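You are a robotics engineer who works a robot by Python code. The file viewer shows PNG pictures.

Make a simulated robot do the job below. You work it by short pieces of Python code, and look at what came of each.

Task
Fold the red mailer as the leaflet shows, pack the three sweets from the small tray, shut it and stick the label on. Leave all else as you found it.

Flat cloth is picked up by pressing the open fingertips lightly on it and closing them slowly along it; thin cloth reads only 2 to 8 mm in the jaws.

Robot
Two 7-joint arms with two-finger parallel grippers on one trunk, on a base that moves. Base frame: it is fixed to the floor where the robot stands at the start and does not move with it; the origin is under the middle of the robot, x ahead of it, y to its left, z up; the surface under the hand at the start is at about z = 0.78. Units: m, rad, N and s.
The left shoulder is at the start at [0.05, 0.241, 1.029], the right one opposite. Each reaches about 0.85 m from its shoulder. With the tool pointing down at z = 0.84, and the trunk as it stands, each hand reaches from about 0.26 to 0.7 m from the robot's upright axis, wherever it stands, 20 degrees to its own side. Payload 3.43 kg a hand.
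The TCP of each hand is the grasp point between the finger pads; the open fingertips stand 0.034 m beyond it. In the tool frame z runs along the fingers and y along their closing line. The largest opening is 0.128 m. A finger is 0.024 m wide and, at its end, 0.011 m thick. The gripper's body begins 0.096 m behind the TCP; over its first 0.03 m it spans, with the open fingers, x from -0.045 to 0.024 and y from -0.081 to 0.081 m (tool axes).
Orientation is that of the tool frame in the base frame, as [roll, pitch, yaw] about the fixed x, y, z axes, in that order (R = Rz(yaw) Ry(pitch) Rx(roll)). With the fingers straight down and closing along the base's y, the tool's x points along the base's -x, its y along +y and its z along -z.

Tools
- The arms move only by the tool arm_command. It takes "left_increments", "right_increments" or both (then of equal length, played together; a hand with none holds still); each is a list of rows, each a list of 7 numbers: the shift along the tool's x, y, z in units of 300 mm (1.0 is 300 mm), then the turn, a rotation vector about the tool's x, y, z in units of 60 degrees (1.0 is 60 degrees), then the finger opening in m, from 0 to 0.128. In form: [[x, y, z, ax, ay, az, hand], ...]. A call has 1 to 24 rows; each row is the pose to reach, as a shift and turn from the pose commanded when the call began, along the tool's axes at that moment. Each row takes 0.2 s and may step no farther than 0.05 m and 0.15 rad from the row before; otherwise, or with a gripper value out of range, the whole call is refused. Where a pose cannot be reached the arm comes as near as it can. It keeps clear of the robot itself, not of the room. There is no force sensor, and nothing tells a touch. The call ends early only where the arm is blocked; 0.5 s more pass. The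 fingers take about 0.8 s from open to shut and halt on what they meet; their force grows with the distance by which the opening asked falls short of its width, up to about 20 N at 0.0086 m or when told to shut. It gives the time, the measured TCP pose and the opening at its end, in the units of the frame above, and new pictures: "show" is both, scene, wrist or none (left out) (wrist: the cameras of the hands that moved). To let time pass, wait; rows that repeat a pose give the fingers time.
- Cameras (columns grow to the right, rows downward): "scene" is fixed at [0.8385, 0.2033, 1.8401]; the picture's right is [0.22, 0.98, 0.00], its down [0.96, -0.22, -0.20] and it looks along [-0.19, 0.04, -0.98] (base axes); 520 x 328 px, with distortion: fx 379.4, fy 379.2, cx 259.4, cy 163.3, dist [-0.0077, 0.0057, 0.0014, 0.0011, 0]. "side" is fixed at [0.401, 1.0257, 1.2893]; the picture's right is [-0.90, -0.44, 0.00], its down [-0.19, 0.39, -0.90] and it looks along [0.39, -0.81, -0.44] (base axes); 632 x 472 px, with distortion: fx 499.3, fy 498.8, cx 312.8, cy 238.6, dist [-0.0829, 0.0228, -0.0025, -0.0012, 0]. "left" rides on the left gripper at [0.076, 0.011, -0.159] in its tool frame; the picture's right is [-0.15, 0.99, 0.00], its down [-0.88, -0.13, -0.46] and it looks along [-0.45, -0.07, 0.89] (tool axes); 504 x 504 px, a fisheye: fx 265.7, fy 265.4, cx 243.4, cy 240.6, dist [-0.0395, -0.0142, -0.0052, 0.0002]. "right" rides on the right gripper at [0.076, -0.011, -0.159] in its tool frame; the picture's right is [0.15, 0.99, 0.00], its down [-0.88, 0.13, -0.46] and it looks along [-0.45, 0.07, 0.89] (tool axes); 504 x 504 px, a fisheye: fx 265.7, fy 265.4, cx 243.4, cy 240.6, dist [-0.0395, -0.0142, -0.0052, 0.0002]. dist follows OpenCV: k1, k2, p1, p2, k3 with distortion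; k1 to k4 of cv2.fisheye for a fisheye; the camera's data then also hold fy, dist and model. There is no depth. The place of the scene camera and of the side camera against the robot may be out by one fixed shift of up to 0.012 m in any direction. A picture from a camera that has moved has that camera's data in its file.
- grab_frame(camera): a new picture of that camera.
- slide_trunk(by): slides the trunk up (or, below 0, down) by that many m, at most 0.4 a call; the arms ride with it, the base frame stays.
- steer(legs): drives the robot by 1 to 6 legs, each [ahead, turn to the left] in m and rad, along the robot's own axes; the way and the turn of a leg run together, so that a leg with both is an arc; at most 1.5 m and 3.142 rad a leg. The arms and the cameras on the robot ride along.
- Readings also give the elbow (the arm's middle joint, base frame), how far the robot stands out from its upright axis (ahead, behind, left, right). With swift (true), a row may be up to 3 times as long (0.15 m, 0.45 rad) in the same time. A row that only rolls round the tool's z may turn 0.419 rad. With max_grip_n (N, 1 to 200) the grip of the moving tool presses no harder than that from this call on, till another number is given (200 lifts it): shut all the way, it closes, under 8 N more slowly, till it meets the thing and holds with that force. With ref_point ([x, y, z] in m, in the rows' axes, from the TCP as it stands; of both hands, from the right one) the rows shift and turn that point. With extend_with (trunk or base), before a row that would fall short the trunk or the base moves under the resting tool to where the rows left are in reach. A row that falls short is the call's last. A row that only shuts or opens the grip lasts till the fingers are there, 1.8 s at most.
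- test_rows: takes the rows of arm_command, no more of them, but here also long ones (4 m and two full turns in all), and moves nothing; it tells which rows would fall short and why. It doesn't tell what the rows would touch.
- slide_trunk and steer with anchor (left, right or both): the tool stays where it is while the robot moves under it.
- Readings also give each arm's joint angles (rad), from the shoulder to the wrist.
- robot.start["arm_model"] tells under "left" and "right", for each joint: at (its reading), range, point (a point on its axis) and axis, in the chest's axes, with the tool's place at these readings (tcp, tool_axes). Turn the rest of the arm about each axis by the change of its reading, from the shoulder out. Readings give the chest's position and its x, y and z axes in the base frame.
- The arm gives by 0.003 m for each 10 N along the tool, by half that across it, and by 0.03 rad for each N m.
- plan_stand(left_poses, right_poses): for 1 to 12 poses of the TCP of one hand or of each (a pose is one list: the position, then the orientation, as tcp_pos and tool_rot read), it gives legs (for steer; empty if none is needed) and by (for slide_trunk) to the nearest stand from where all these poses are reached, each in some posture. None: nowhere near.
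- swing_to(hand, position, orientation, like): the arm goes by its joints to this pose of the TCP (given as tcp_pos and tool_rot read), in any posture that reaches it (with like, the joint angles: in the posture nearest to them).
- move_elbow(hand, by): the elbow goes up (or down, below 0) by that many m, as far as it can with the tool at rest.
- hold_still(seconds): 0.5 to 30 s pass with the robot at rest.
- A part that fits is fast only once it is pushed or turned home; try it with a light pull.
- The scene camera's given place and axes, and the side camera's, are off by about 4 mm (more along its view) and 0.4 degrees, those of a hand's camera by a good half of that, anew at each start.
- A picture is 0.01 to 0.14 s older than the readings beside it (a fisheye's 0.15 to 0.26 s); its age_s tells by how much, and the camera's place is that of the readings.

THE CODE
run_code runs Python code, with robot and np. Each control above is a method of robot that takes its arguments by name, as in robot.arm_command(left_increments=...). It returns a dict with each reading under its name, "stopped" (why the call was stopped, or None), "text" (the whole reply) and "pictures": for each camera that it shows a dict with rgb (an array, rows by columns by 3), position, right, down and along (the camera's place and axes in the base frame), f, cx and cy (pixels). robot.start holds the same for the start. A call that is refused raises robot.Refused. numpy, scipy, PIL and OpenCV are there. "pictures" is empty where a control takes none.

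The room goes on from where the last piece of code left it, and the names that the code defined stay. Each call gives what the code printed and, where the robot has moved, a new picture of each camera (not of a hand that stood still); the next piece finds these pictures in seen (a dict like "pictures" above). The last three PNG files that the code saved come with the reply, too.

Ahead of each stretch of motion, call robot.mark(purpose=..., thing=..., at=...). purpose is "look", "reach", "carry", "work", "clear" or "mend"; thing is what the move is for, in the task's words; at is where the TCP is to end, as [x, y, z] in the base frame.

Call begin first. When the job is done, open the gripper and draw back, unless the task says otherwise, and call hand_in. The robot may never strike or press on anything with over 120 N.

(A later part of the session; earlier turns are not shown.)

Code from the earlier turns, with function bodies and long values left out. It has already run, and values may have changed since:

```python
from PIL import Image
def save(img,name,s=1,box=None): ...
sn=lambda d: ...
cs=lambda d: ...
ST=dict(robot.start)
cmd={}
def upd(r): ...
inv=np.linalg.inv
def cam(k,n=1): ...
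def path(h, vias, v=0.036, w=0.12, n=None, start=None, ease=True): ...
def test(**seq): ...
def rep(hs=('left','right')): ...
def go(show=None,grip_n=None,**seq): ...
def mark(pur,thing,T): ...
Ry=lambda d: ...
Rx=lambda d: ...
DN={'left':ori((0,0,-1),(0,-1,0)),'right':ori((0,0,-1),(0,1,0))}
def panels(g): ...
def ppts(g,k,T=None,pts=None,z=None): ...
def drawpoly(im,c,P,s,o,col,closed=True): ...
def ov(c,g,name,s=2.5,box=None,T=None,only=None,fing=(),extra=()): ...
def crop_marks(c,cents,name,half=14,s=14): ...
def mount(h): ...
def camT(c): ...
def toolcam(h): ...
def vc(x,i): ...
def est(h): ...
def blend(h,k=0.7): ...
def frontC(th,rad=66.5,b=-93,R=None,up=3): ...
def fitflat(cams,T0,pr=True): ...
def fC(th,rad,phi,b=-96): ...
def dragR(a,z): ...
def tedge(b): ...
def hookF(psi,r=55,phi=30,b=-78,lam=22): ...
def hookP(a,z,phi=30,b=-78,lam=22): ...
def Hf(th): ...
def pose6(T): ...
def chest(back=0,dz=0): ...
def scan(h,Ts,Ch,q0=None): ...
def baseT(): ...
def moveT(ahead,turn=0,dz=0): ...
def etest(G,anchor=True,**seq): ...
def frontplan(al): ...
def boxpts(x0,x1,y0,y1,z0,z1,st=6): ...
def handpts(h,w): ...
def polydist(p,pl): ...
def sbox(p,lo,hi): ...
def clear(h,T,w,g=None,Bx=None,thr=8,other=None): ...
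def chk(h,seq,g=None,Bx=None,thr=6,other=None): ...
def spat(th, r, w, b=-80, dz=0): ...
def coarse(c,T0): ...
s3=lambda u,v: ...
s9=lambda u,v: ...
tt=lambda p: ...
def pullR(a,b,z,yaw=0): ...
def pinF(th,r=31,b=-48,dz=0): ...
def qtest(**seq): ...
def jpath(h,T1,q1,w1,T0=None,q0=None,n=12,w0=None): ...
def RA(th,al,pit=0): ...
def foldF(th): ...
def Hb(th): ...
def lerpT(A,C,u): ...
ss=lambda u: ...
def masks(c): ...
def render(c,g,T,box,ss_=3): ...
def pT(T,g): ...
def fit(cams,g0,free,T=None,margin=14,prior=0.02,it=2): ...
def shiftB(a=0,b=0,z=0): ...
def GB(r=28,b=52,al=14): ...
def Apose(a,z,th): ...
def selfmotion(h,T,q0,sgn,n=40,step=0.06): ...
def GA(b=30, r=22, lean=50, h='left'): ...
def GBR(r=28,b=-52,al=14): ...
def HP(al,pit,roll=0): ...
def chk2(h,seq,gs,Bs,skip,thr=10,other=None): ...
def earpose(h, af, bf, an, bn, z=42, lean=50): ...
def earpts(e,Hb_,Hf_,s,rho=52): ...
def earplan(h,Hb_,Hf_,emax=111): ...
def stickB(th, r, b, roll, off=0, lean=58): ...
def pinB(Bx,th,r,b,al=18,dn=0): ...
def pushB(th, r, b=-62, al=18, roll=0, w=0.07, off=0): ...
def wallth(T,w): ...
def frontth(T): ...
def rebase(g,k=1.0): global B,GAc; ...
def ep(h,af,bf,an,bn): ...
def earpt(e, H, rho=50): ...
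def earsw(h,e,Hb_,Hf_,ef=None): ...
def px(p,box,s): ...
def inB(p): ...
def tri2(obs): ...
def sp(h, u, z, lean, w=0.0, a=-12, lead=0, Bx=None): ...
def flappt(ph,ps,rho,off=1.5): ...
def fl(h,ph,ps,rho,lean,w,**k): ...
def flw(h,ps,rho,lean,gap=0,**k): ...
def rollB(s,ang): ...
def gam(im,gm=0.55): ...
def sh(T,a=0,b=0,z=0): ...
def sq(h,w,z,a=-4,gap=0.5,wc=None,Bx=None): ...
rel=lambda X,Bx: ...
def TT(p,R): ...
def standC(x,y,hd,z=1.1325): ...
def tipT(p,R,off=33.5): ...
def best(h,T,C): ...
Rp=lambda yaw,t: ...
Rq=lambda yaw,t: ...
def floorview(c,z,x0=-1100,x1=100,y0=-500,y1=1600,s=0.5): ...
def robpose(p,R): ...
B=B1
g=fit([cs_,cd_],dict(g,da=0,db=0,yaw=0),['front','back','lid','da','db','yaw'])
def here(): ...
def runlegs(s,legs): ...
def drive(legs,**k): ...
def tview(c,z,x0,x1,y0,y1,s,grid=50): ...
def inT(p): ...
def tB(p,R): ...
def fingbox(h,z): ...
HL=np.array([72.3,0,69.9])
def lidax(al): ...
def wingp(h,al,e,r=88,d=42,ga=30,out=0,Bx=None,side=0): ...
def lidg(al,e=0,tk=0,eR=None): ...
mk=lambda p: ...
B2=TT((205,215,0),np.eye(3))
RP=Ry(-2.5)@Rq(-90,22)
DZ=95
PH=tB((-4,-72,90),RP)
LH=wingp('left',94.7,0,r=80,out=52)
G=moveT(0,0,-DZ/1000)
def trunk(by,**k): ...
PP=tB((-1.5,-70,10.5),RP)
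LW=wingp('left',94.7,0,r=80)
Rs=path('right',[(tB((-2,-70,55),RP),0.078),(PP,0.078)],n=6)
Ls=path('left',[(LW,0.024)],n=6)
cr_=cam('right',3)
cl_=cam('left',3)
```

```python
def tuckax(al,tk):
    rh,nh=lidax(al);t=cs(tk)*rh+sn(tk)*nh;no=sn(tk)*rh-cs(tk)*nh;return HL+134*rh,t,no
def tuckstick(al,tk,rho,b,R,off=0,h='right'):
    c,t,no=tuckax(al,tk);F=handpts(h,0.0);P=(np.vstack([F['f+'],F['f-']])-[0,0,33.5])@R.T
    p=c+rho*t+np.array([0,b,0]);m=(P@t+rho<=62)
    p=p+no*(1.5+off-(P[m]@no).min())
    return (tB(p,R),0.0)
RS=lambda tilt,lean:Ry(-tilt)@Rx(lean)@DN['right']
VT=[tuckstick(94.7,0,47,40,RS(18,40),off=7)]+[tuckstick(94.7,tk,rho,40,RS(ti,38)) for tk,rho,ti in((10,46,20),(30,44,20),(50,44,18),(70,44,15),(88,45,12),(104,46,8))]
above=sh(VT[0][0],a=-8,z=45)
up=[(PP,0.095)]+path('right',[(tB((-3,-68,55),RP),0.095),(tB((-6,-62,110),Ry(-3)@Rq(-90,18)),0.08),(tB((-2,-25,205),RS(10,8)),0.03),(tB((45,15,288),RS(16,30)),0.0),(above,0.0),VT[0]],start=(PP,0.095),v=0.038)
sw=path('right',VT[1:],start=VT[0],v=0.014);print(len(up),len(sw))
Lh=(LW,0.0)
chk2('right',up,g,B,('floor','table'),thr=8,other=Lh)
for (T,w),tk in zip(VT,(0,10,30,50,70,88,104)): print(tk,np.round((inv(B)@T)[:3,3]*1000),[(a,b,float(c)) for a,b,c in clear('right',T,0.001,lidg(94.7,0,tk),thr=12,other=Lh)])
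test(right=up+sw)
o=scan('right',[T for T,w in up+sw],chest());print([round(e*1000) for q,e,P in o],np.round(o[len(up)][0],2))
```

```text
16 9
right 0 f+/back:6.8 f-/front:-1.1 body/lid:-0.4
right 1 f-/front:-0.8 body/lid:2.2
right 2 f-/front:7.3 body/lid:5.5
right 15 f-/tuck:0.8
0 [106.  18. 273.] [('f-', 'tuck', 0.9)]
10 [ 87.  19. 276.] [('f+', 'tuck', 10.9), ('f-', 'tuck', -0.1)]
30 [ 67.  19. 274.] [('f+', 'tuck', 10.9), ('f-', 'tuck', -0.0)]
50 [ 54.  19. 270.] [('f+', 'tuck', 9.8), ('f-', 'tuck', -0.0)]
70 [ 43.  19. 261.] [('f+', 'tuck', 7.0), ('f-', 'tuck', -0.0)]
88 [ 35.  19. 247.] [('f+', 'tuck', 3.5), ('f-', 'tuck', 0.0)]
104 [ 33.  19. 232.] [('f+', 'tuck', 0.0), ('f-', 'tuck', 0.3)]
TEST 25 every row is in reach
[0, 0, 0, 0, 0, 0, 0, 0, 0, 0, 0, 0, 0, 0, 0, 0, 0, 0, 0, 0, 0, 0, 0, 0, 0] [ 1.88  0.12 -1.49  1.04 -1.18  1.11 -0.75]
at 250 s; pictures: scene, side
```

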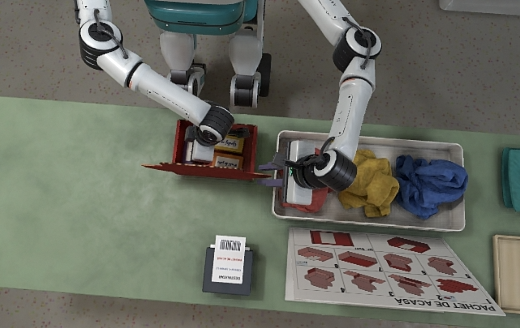

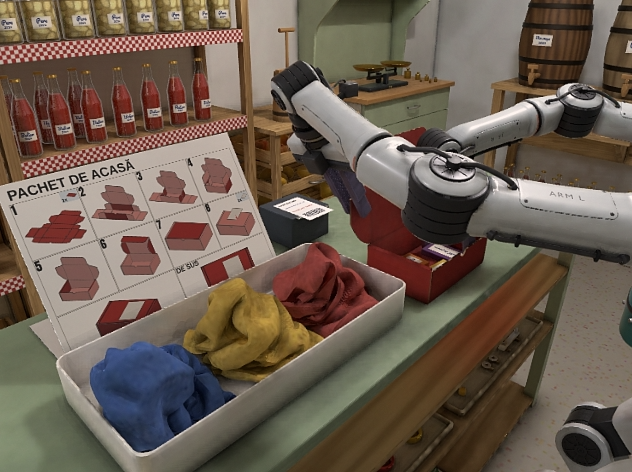

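```python
PP2=sh(PP,a=1.5);V0=(sh(VT[0][0],a=6),0.0);above=sh(V0[0],a=-6,z=45)
up=[(PP2,0.094),(PP2,0.094)]+path('right',[(tB((-1,-68,55),RP),0.094),(tB((-5,-62,110),Ry(-3)@Rq(-90,18)),0.08),(tB((-2,-25,205),RS(10,8)),0.03),(tB((45,15,290),RS(16,30)),0.0),(above,0.0),V0],start=(PP2,0.094),v=0.036)
Ls=[(LW,0.024)]*7+[(LW,0.014),(LW,0.006),(LW,0.0)]
chk2('right',up,g,B,('floor','table'),thr=8,other=Lh)
mark('reach','red mailer: tuck flap',V0[0])
go(right=up,left=Ls)
cs_=cam('scene',3);cd_=cam('side',3);cl_=cam('left',3);cr_=cam('right',3)
g1=fit([cs_,cd_,cl_],dict(g),['lid','da','db','yaw'])
ov(cl_,g1,'a.png',2,T=pT(B,g1),fing=['left'],only=['wL','lid','tuck']);ov(cr_,g1,'b.png',2,T=pT(B,g1),fing=['right'],only=['wL','lid','tuck'])
```

```text
right 0 f+/back:6.3 f-/front:1.4 body/lid:-1.4
right 1 f+/back:6.3 f-/front:1.4 body/lid:-1.4
right 2 f+/lid:7.9 f-/front:2 body/lid:0.3
right 3 body/lid:2.9 body/tuck:6.9
right 4 body/lid:7.6
right 17 f-/tuck:3.4
right tcp [111.3  17.7 274.3] err [-0.5 -0.8  1.7] rot [0.  0.1 0.2] w 0.0 q [ 1.8   0.07 -1.34  0.92 -1.29  1.19 -0.8 ] elb [-139. -341.  345.]
left tcp [ 80.3 152.7 177.1] err [-0.9 -2.  -1.5] rot [-0.   0.   0.2] w 0.0021 q [ 1.66  0.67 -1.32  0.92 -1.16  1.77 -1.17] elb [-188.  321.  297.]
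{'lid': -2.1, 'da': -2.2, 'db': 1.6, 'yaw': 0.4}
at 254 s; pictures: scene, right, left, side, a.png, b.png
```

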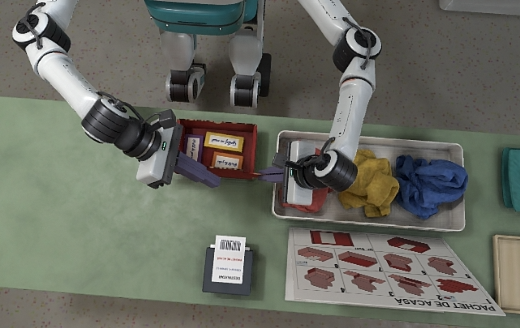

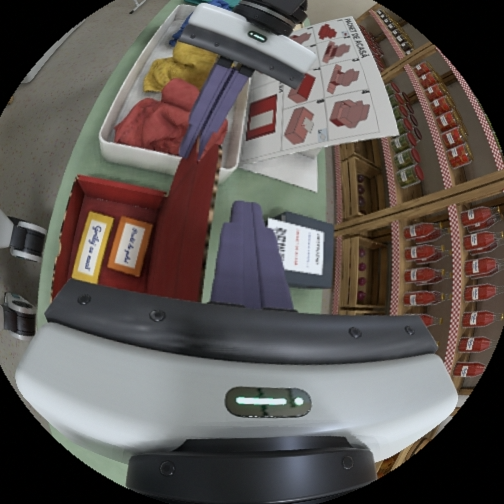

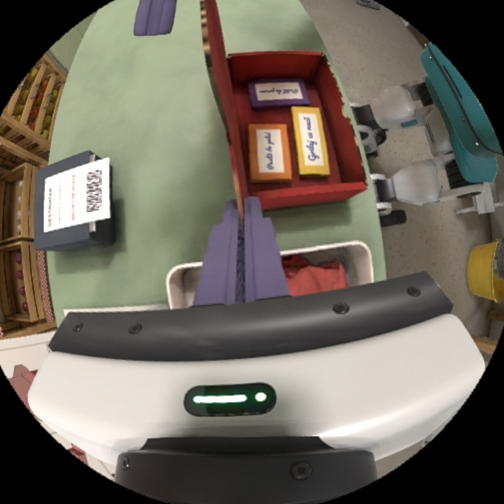

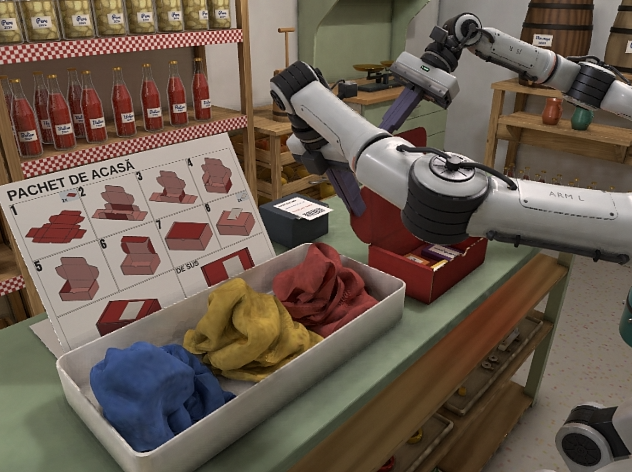

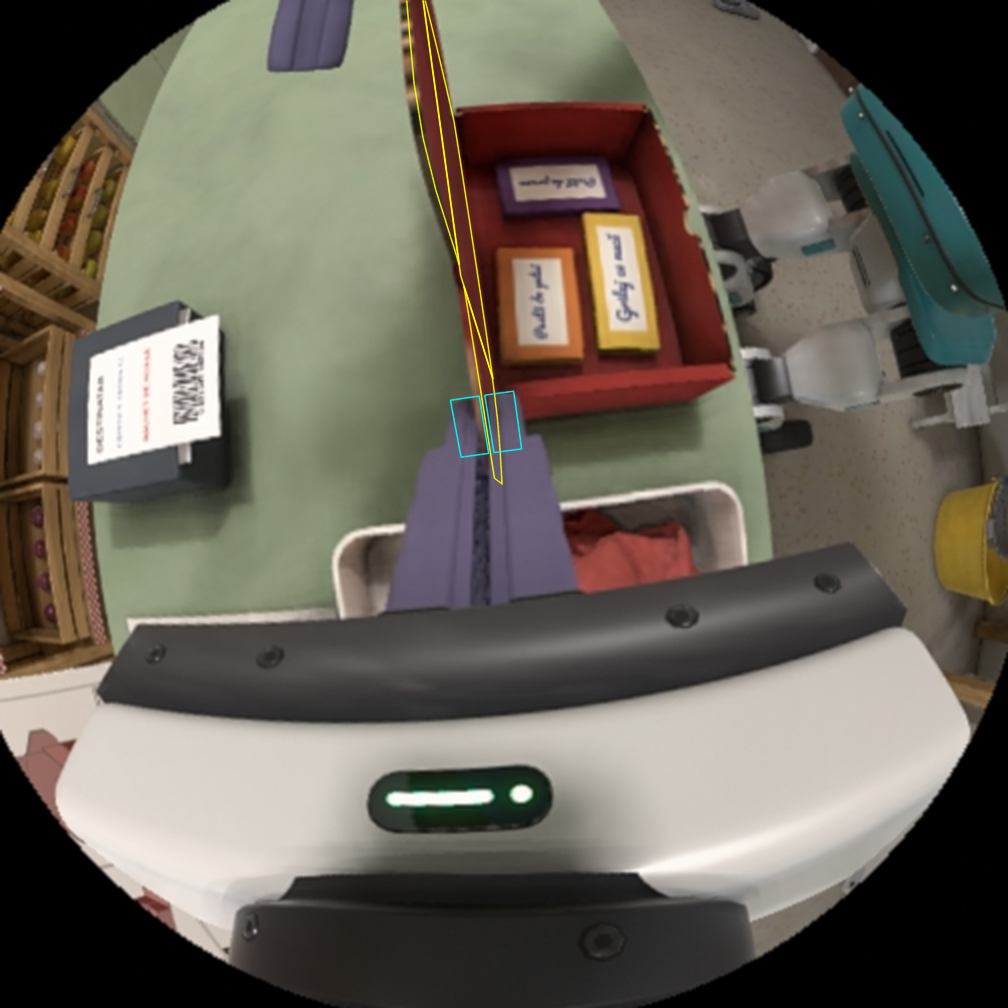

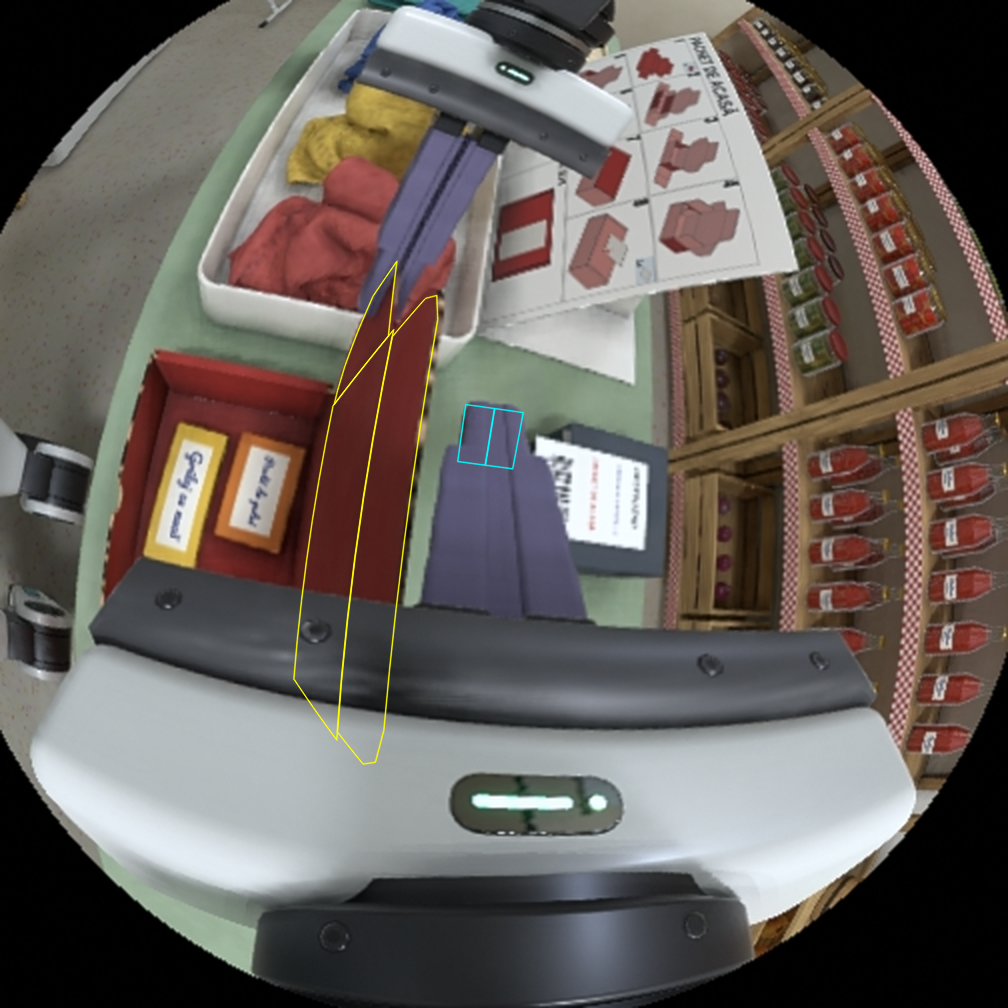

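```python
sw=path('right',VT[1:6],v=0.012)
mark('work','red mailer: tuck flap',VT[-1][0])
go(right=sw);rep(('left',))
cs_=cam('scene',3);cd_=cam('side',3);cl_=cam('left',3);cr_=cam('right',3)
g1=fit([cs_,cd_,cl_,cr_],dict(g,tuck=88),['lid','tuck','da','db','yaw'])
ov(cl_,g1,'a.png',2,T=pT(B,g1),fing=['left'],only=['wL','lid','tuck']);ov(cr_,g1,'b.png',2,T=pT(B,g1),fing=['right'],only=['wL','lid','tuck']);ov(cs_,g1,'c.png',5,(110,70,320,220),T=pT(B,g1),only=['wL','wR','lid','tuck','front'])
```

```text
right tcp [ 37.1  19.9 249.6] err [2.6 0.5 2.7] rot [ 0.5 -0.3 -0.1] w 0.0 q [ 1.83  0.21 -1.41  1.3  -1.27  1.14 -0.51] elb [-140. -382.  347.]
left tcp [ 78.7 152.  177.2] err [-2.5 -2.8 -1.4] rot [ 0.1 -0.6 -0.8] w 0.0027 q [ 1.67  0.67 -1.32  0.94 -1.16  1.77 -1.18] elb [-188.  321.  297.]
{'lid': -0.3, 'tuck': 71.8, 'da': -19.7, 'db': 16.3, 'yaw': -10.0}
at 256 s; pictures: scene, right, side, a.png, b.png, c.png
```

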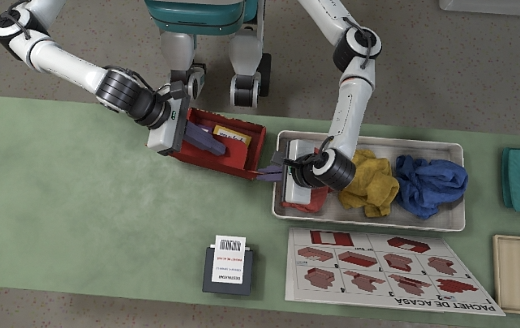

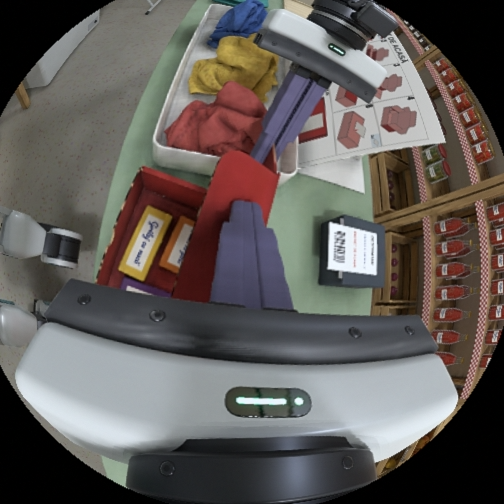

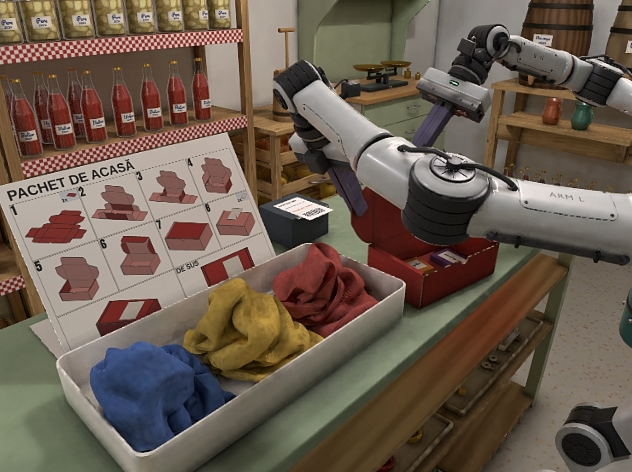

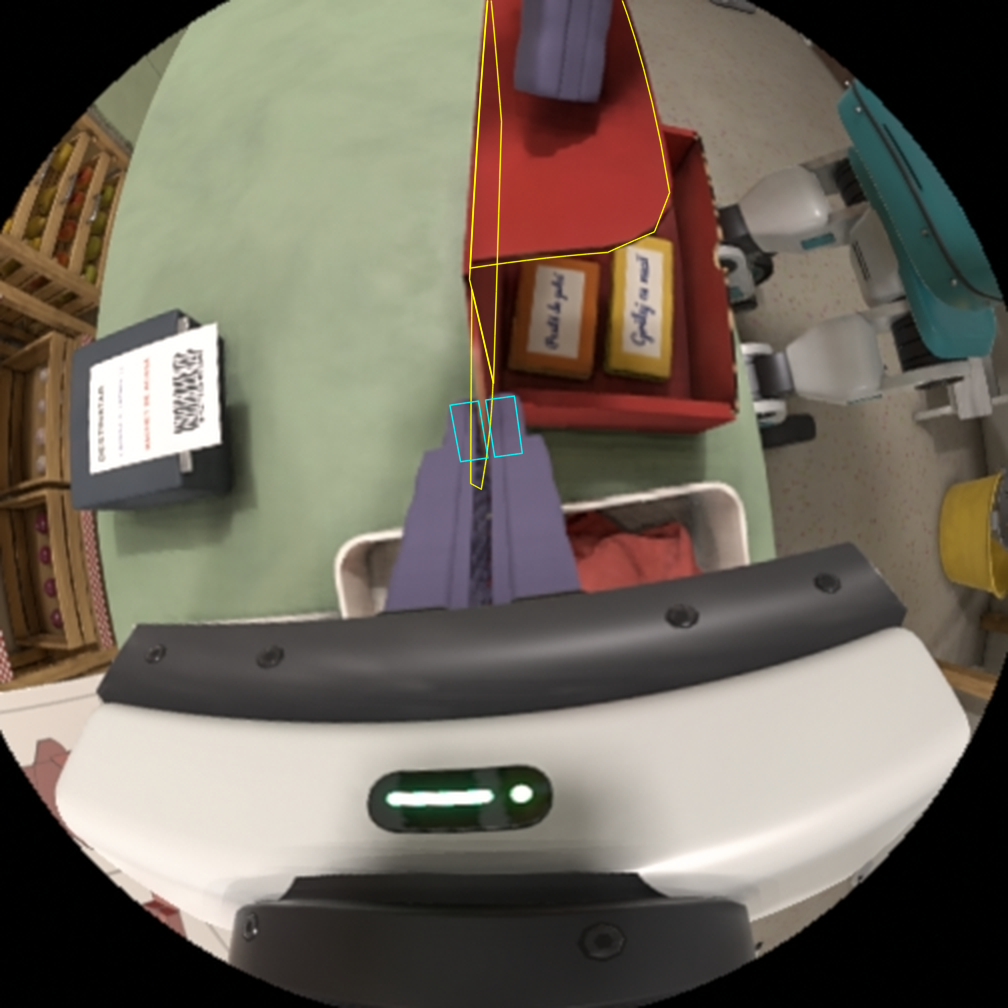

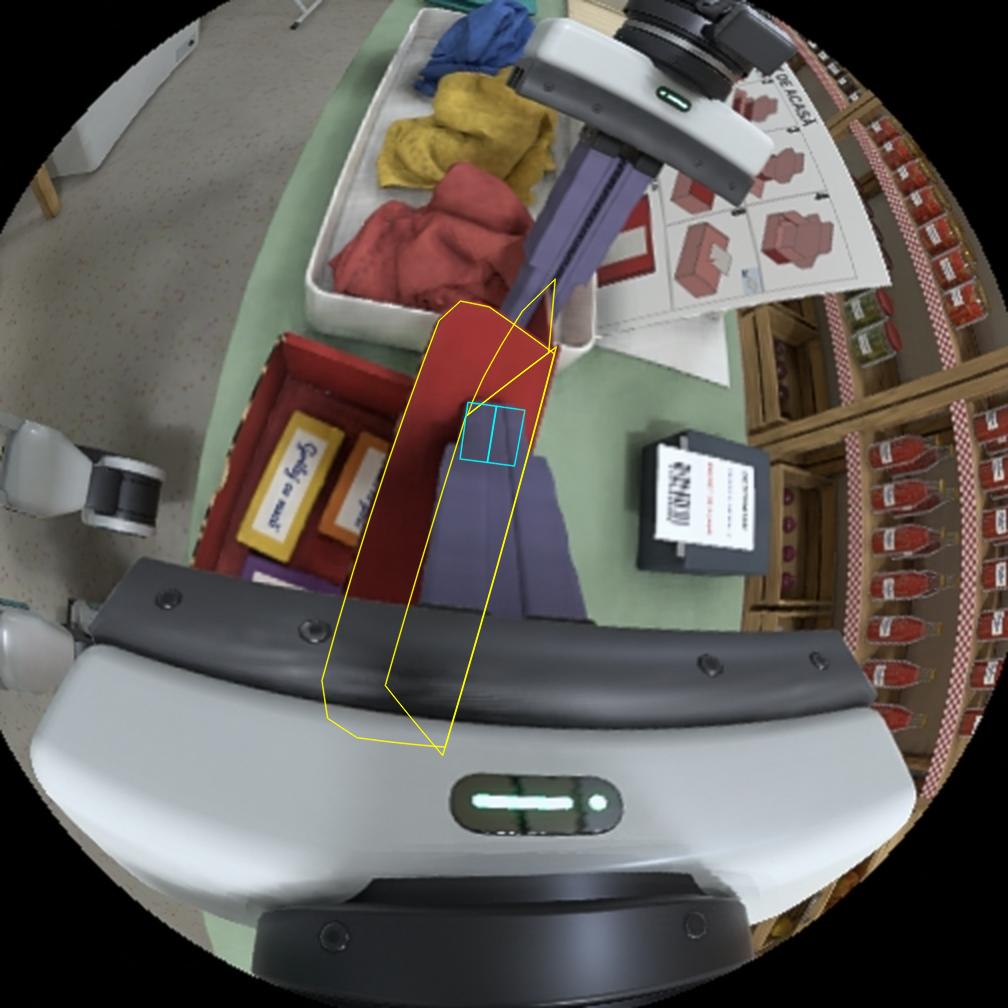

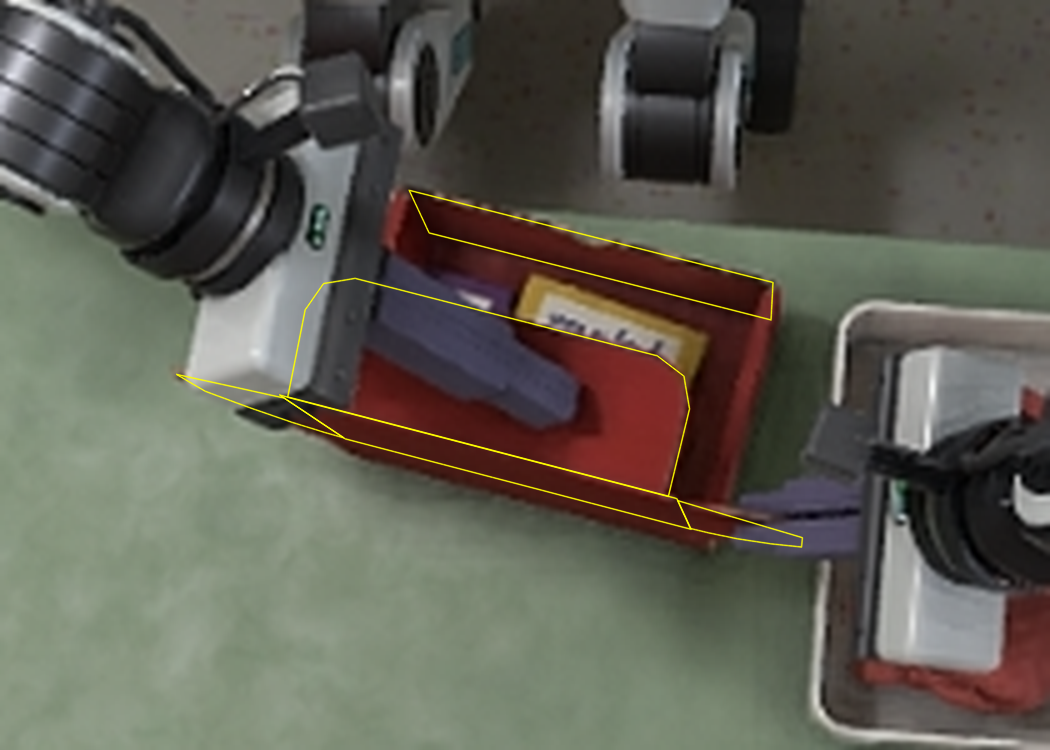

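```python
g1=fit([cs_,cd_,cl_,cr_],dict(g1,wL=9),['lid','tuck','da','db','yaw'])
Bold=B.copy();g=dict(g1);rebase(g);print(tt(B[:3,3]),g)
al=180-86.9-g['lid'];Rn=(inv(B)@cmd['right'])[:3,:3];pt=(inv(B)@est('right')@[0,0,.0335,1])[:3]*1000
c,t,no=tuckax(al,g['tuck']);print(al,pt,(pt-c)@t,(pt-c)@no,np.round((inv(B)@tuckstick(al,g['tuck'],(pt-c)@t,pt[1],Rn)[0]@[0,0,.0335,1])[:3]*1000,1))
```

```text
{'lid': -0.2, 'tuck': 72.2, 'da': -19.7, 'db': 17.1, 'yaw': -10.6}
[106. 341.   0.] {'front': 88.3, 'back': 86.9, 'lid': -0.2182157675928675, 'feR': 90, 'beR': 90, 'da': -0.0, 'db': 0.0, 'yaw': -0.0, 'oR': 90, 'iR': 180, 'tilt': 0, 'feL': 90, 'beL': 90, 'oL': 90, 'iL': 180, 'tuck': 72.19916062947038, 'wL': 9}
93.31821576759286 [ 56.36013504  35.19244076 224.58908382] 29.639773964281275 10.971214806150693 [ 57.2  35.2 226.8]
at 256 s; pictures: none, as the robot has not moved
```

```python
Rn2=Ry(4)@Rn
V=[tuckstick(al,tk,rho,35,R,off=-2.5) for tk,rho,R in((82,31,Rn),(92,33,Rn2),(102,35,Rn2))]
sw=path('right',V,n=4)
print([np.round((inv(B)@T@[0,0,.0335,1])[:3]*1000).tolist() for T,w in sw])
go(right=sw);rep(('left',))
cs_=cam('scene',3);cd_=cam('side',3);cl_=cam('left',3);cr_=cam('right',3)
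g1=fit([cs_,cd_,cl_,cr_],dict(g,tuck=100),['lid','tuck','da','db','yaw'])
ov(cl_,g1,'a.png',2,T=pT(B,g1),fing=['left'],only=['wL','lid','tuck']);ov(cr_,g1,'b.png',2,T=pT(B,g1),fing=['right'],only=['wL','lid','tuck']);ov(cd_,g1,'c.png',4,(330,80,560,340),T=pT(B,g1),only=['wL','wR','lid','tuck','front'])
```

```text
[[52.0, 35.0, 220.0], [49.0, 35.0, 217.0], [47.0, 35.0, 212.0], [44.0, 35.0, 206.0]]
right tcp [ 45.   11.2 235.5] err [ 0.4 -2.5  4.1] rot [ 0.3 -0.2 -0.2] w 0.0 q [ 1.79  0.21 -1.41  1.31 -1.24  1.15 -0.49] elb [ -42. -414.  339.]
left tcp [ 72.3 150.7 177.4] err [-1.8 -3.2 -1.2] rot [ 0.3 -0.5 -0.5] w 0.0024 q [ 1.67  0.67 -1.32  0.93 -1.16  1.77 -1.18] elb [-221.  268.  297.]
{'lid': -0.2, 'tuck': 85.6, 'da': -1.3, 'db': 2.0, 'yaw': -1.2}
at 258 s; pictures: scene, right, side, a.png, b.png, c.png
```

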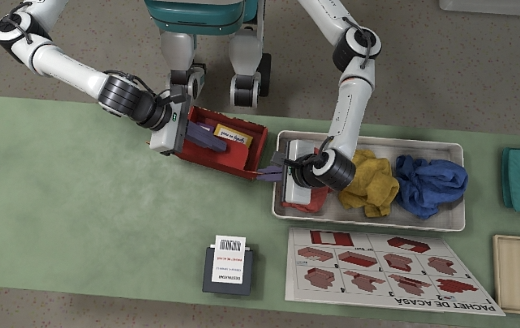

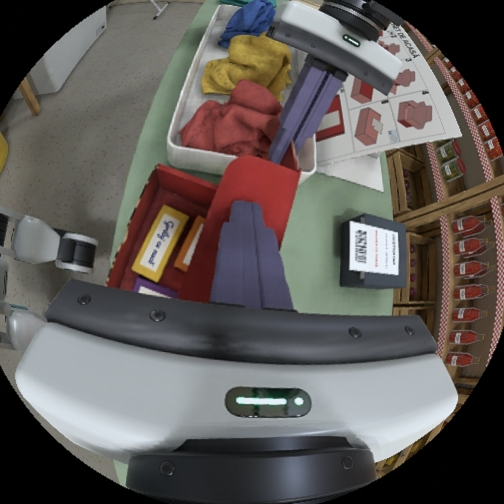

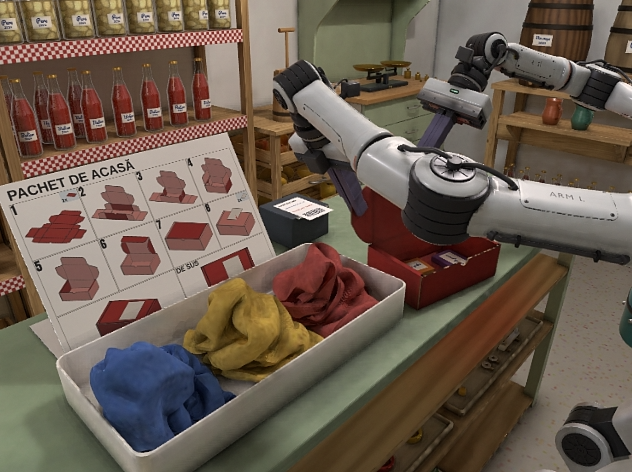

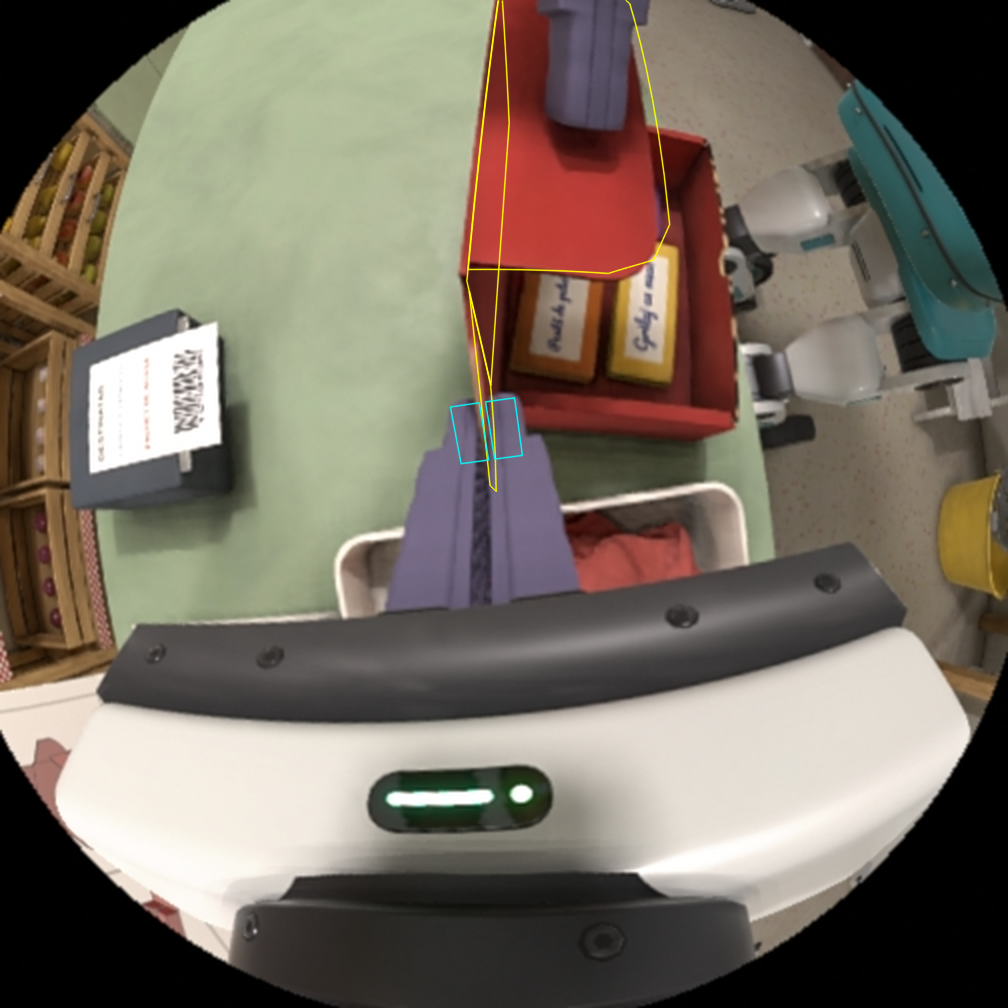

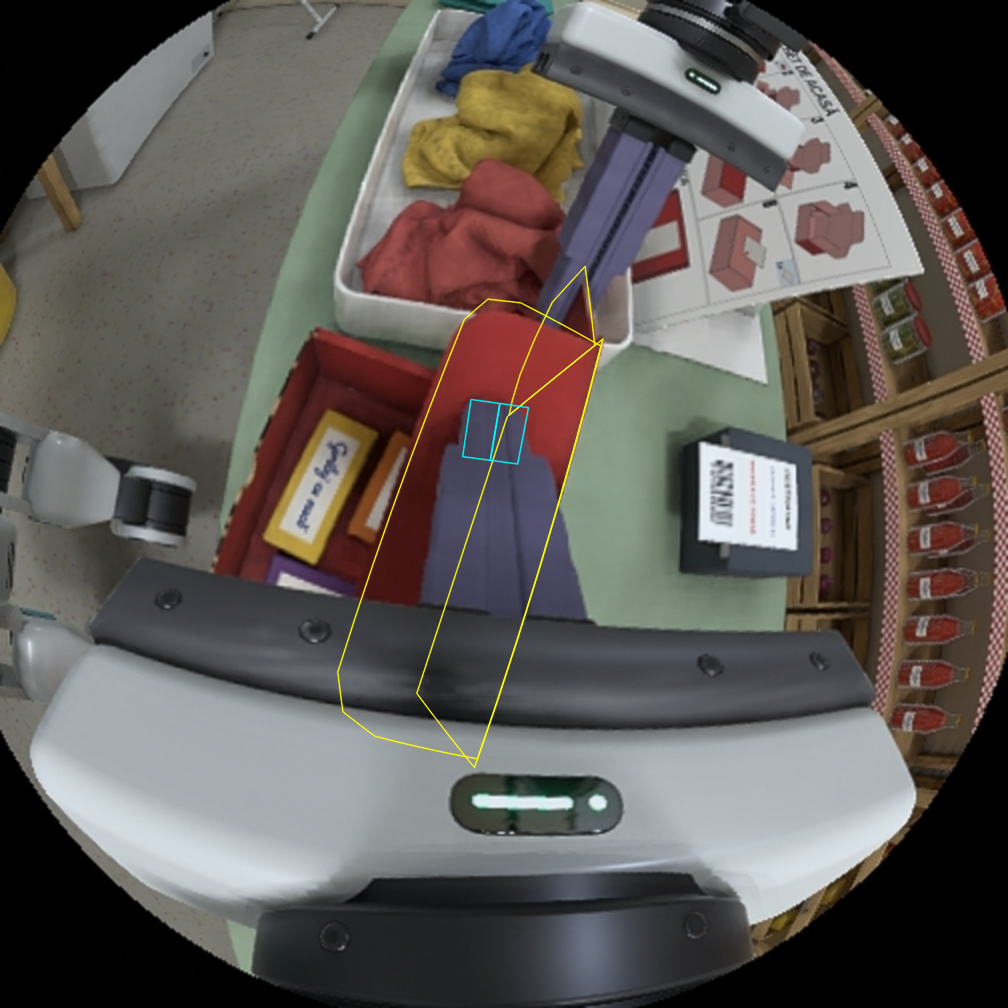

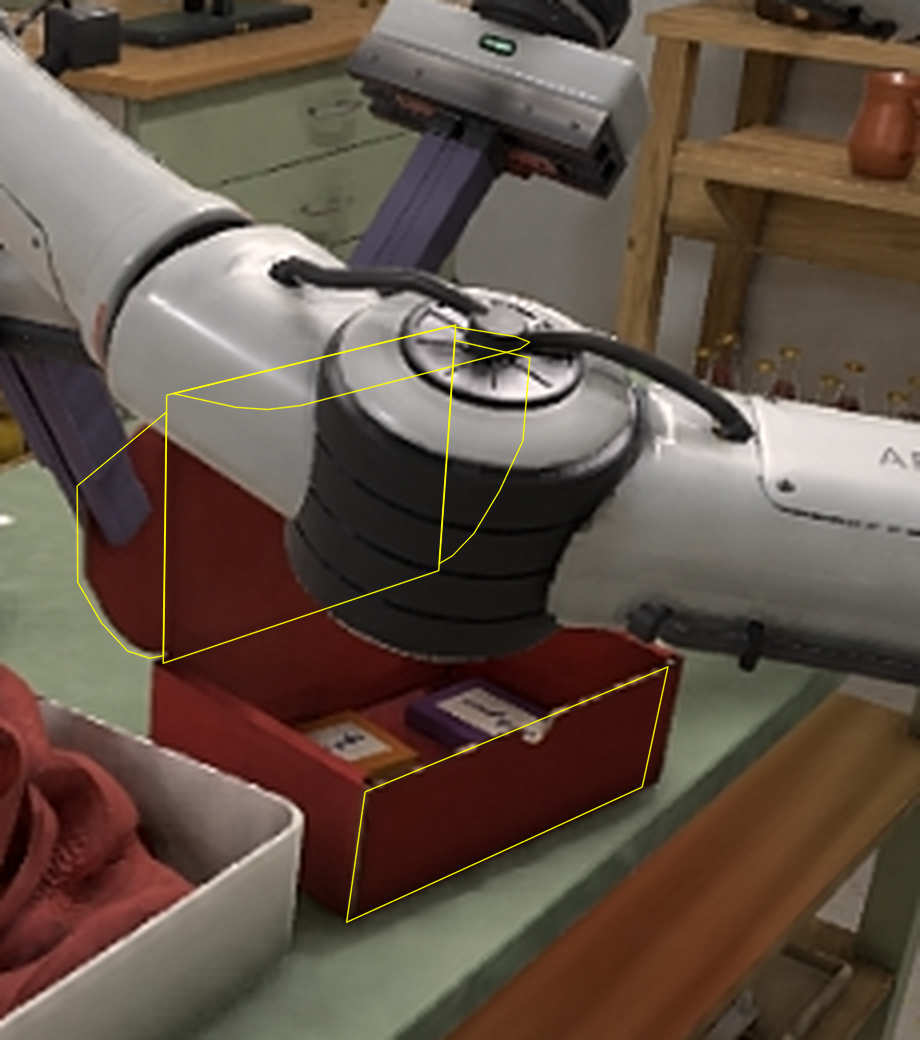

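```python
Tt=pT(B,g1)
ex=[ppts(dict(g1,tuck=tk),'tuck',Tt) for tk in(90,100,110)]
ov(cl_,None,'a.png',6,(220,40,360,170),extra=ex);ov(cr_,None,'b.png',6,(170,130,330,280),extra=ex)
```

```text
at 258 s; pictures: a.png, b.png
```

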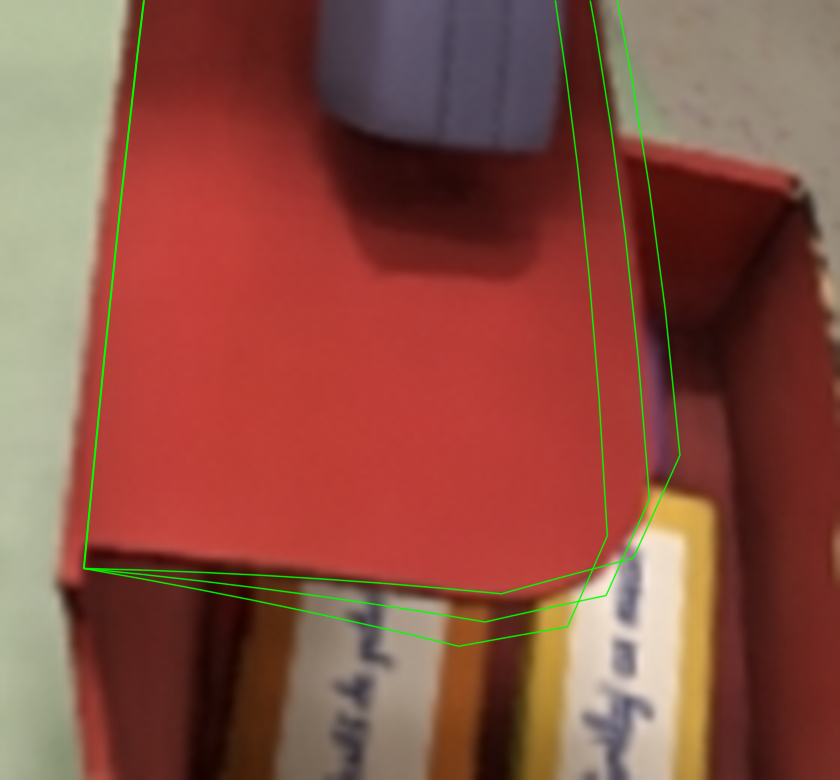

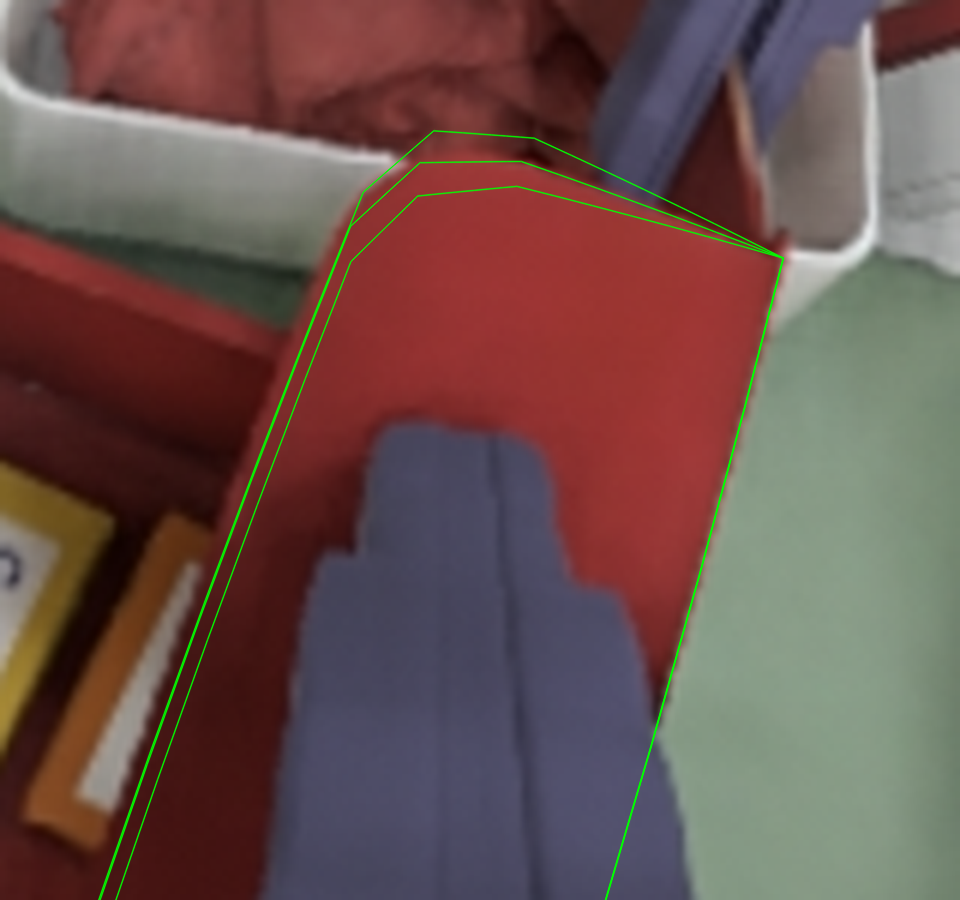

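```python
g=dict(g1,tuck=61);rebase(g);al=180-86.9-g['lid'];print(tt(B[:3,3]),al)
Rc=(inv(B)@cmd['right'])[:3,:3]
RH=wingp('right',al,0,r=80,out=50)
Rs=path('right',[(tB((46,25,250),Rc),0.0),(tB((60,-70,268),Ry(-4)@Rx(34)@DN['right']),0.02),(wingp('right',al,0,r=80,out=95),0.03),(RH,0.03)],v=0.034)
chk2('right',Rs[1:],g,B,(),thr=10,other=(cmd['left'],0.003))
r=test(right=Rs+[(wingp('right',al,0,r=80),0.03)]);assert 'every' in r['text']
mark('reach','red mailer: right wing',wingp('right',al,0,r=80))
go(right=Rs);rep(('left',))
cs_=cam('scene',3);cd_=cam('side',3);cl_=cam('left',3);cr_=cam('right',3)
g1=fit([cs_,cd_,cl_,cr_],dict(g),['lid','da','db','yaw','wR'])
ov(cl_,g1,'a.png',2,T=pT(B,g1),fing=['left'],only=['wL','lid','tuck']);ov(cr_,g1,'b.png',2,T=pT(B,g1),fing=['right'],only=['wR','lid','tuck']);ov(cs_,g1,'c.png',5,(110,70,320,220),T=pT(B,g1),only=['wL','wR','lid','tuck','front'])
```

```text
[105. 343.   0.] 93.31566044949328
right 0 f-/tuck:5.9
TEST 12 every row is in reach
right tcp [  83.1 -180.7  221.8] err [ 2.  -1.  -0.2] rot [-0.1  0.1  0.2] w 0.0298 q [ 1.8   0.62 -1.41  1.48 -1.13  1.43 -0.43] elb [ -51. -543.  334.]
left tcp [ 71.1 152.4 178.2] err [-0.9 -1.  -0.4] rot [ 0.2 -0.   0. ] w 0.002 q [ 1.66  0.67 -1.32  0.92 -1.16  1.77 -1.18] elb [-227.  263.  296.]
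{'lid': -2.3, 'da': 2.0, 'db': 0.1, 'yaw': 1.9, 'wR': 0.5}
at 260 s; pictures: scene, right, side, a.png, b.png, c.png
```

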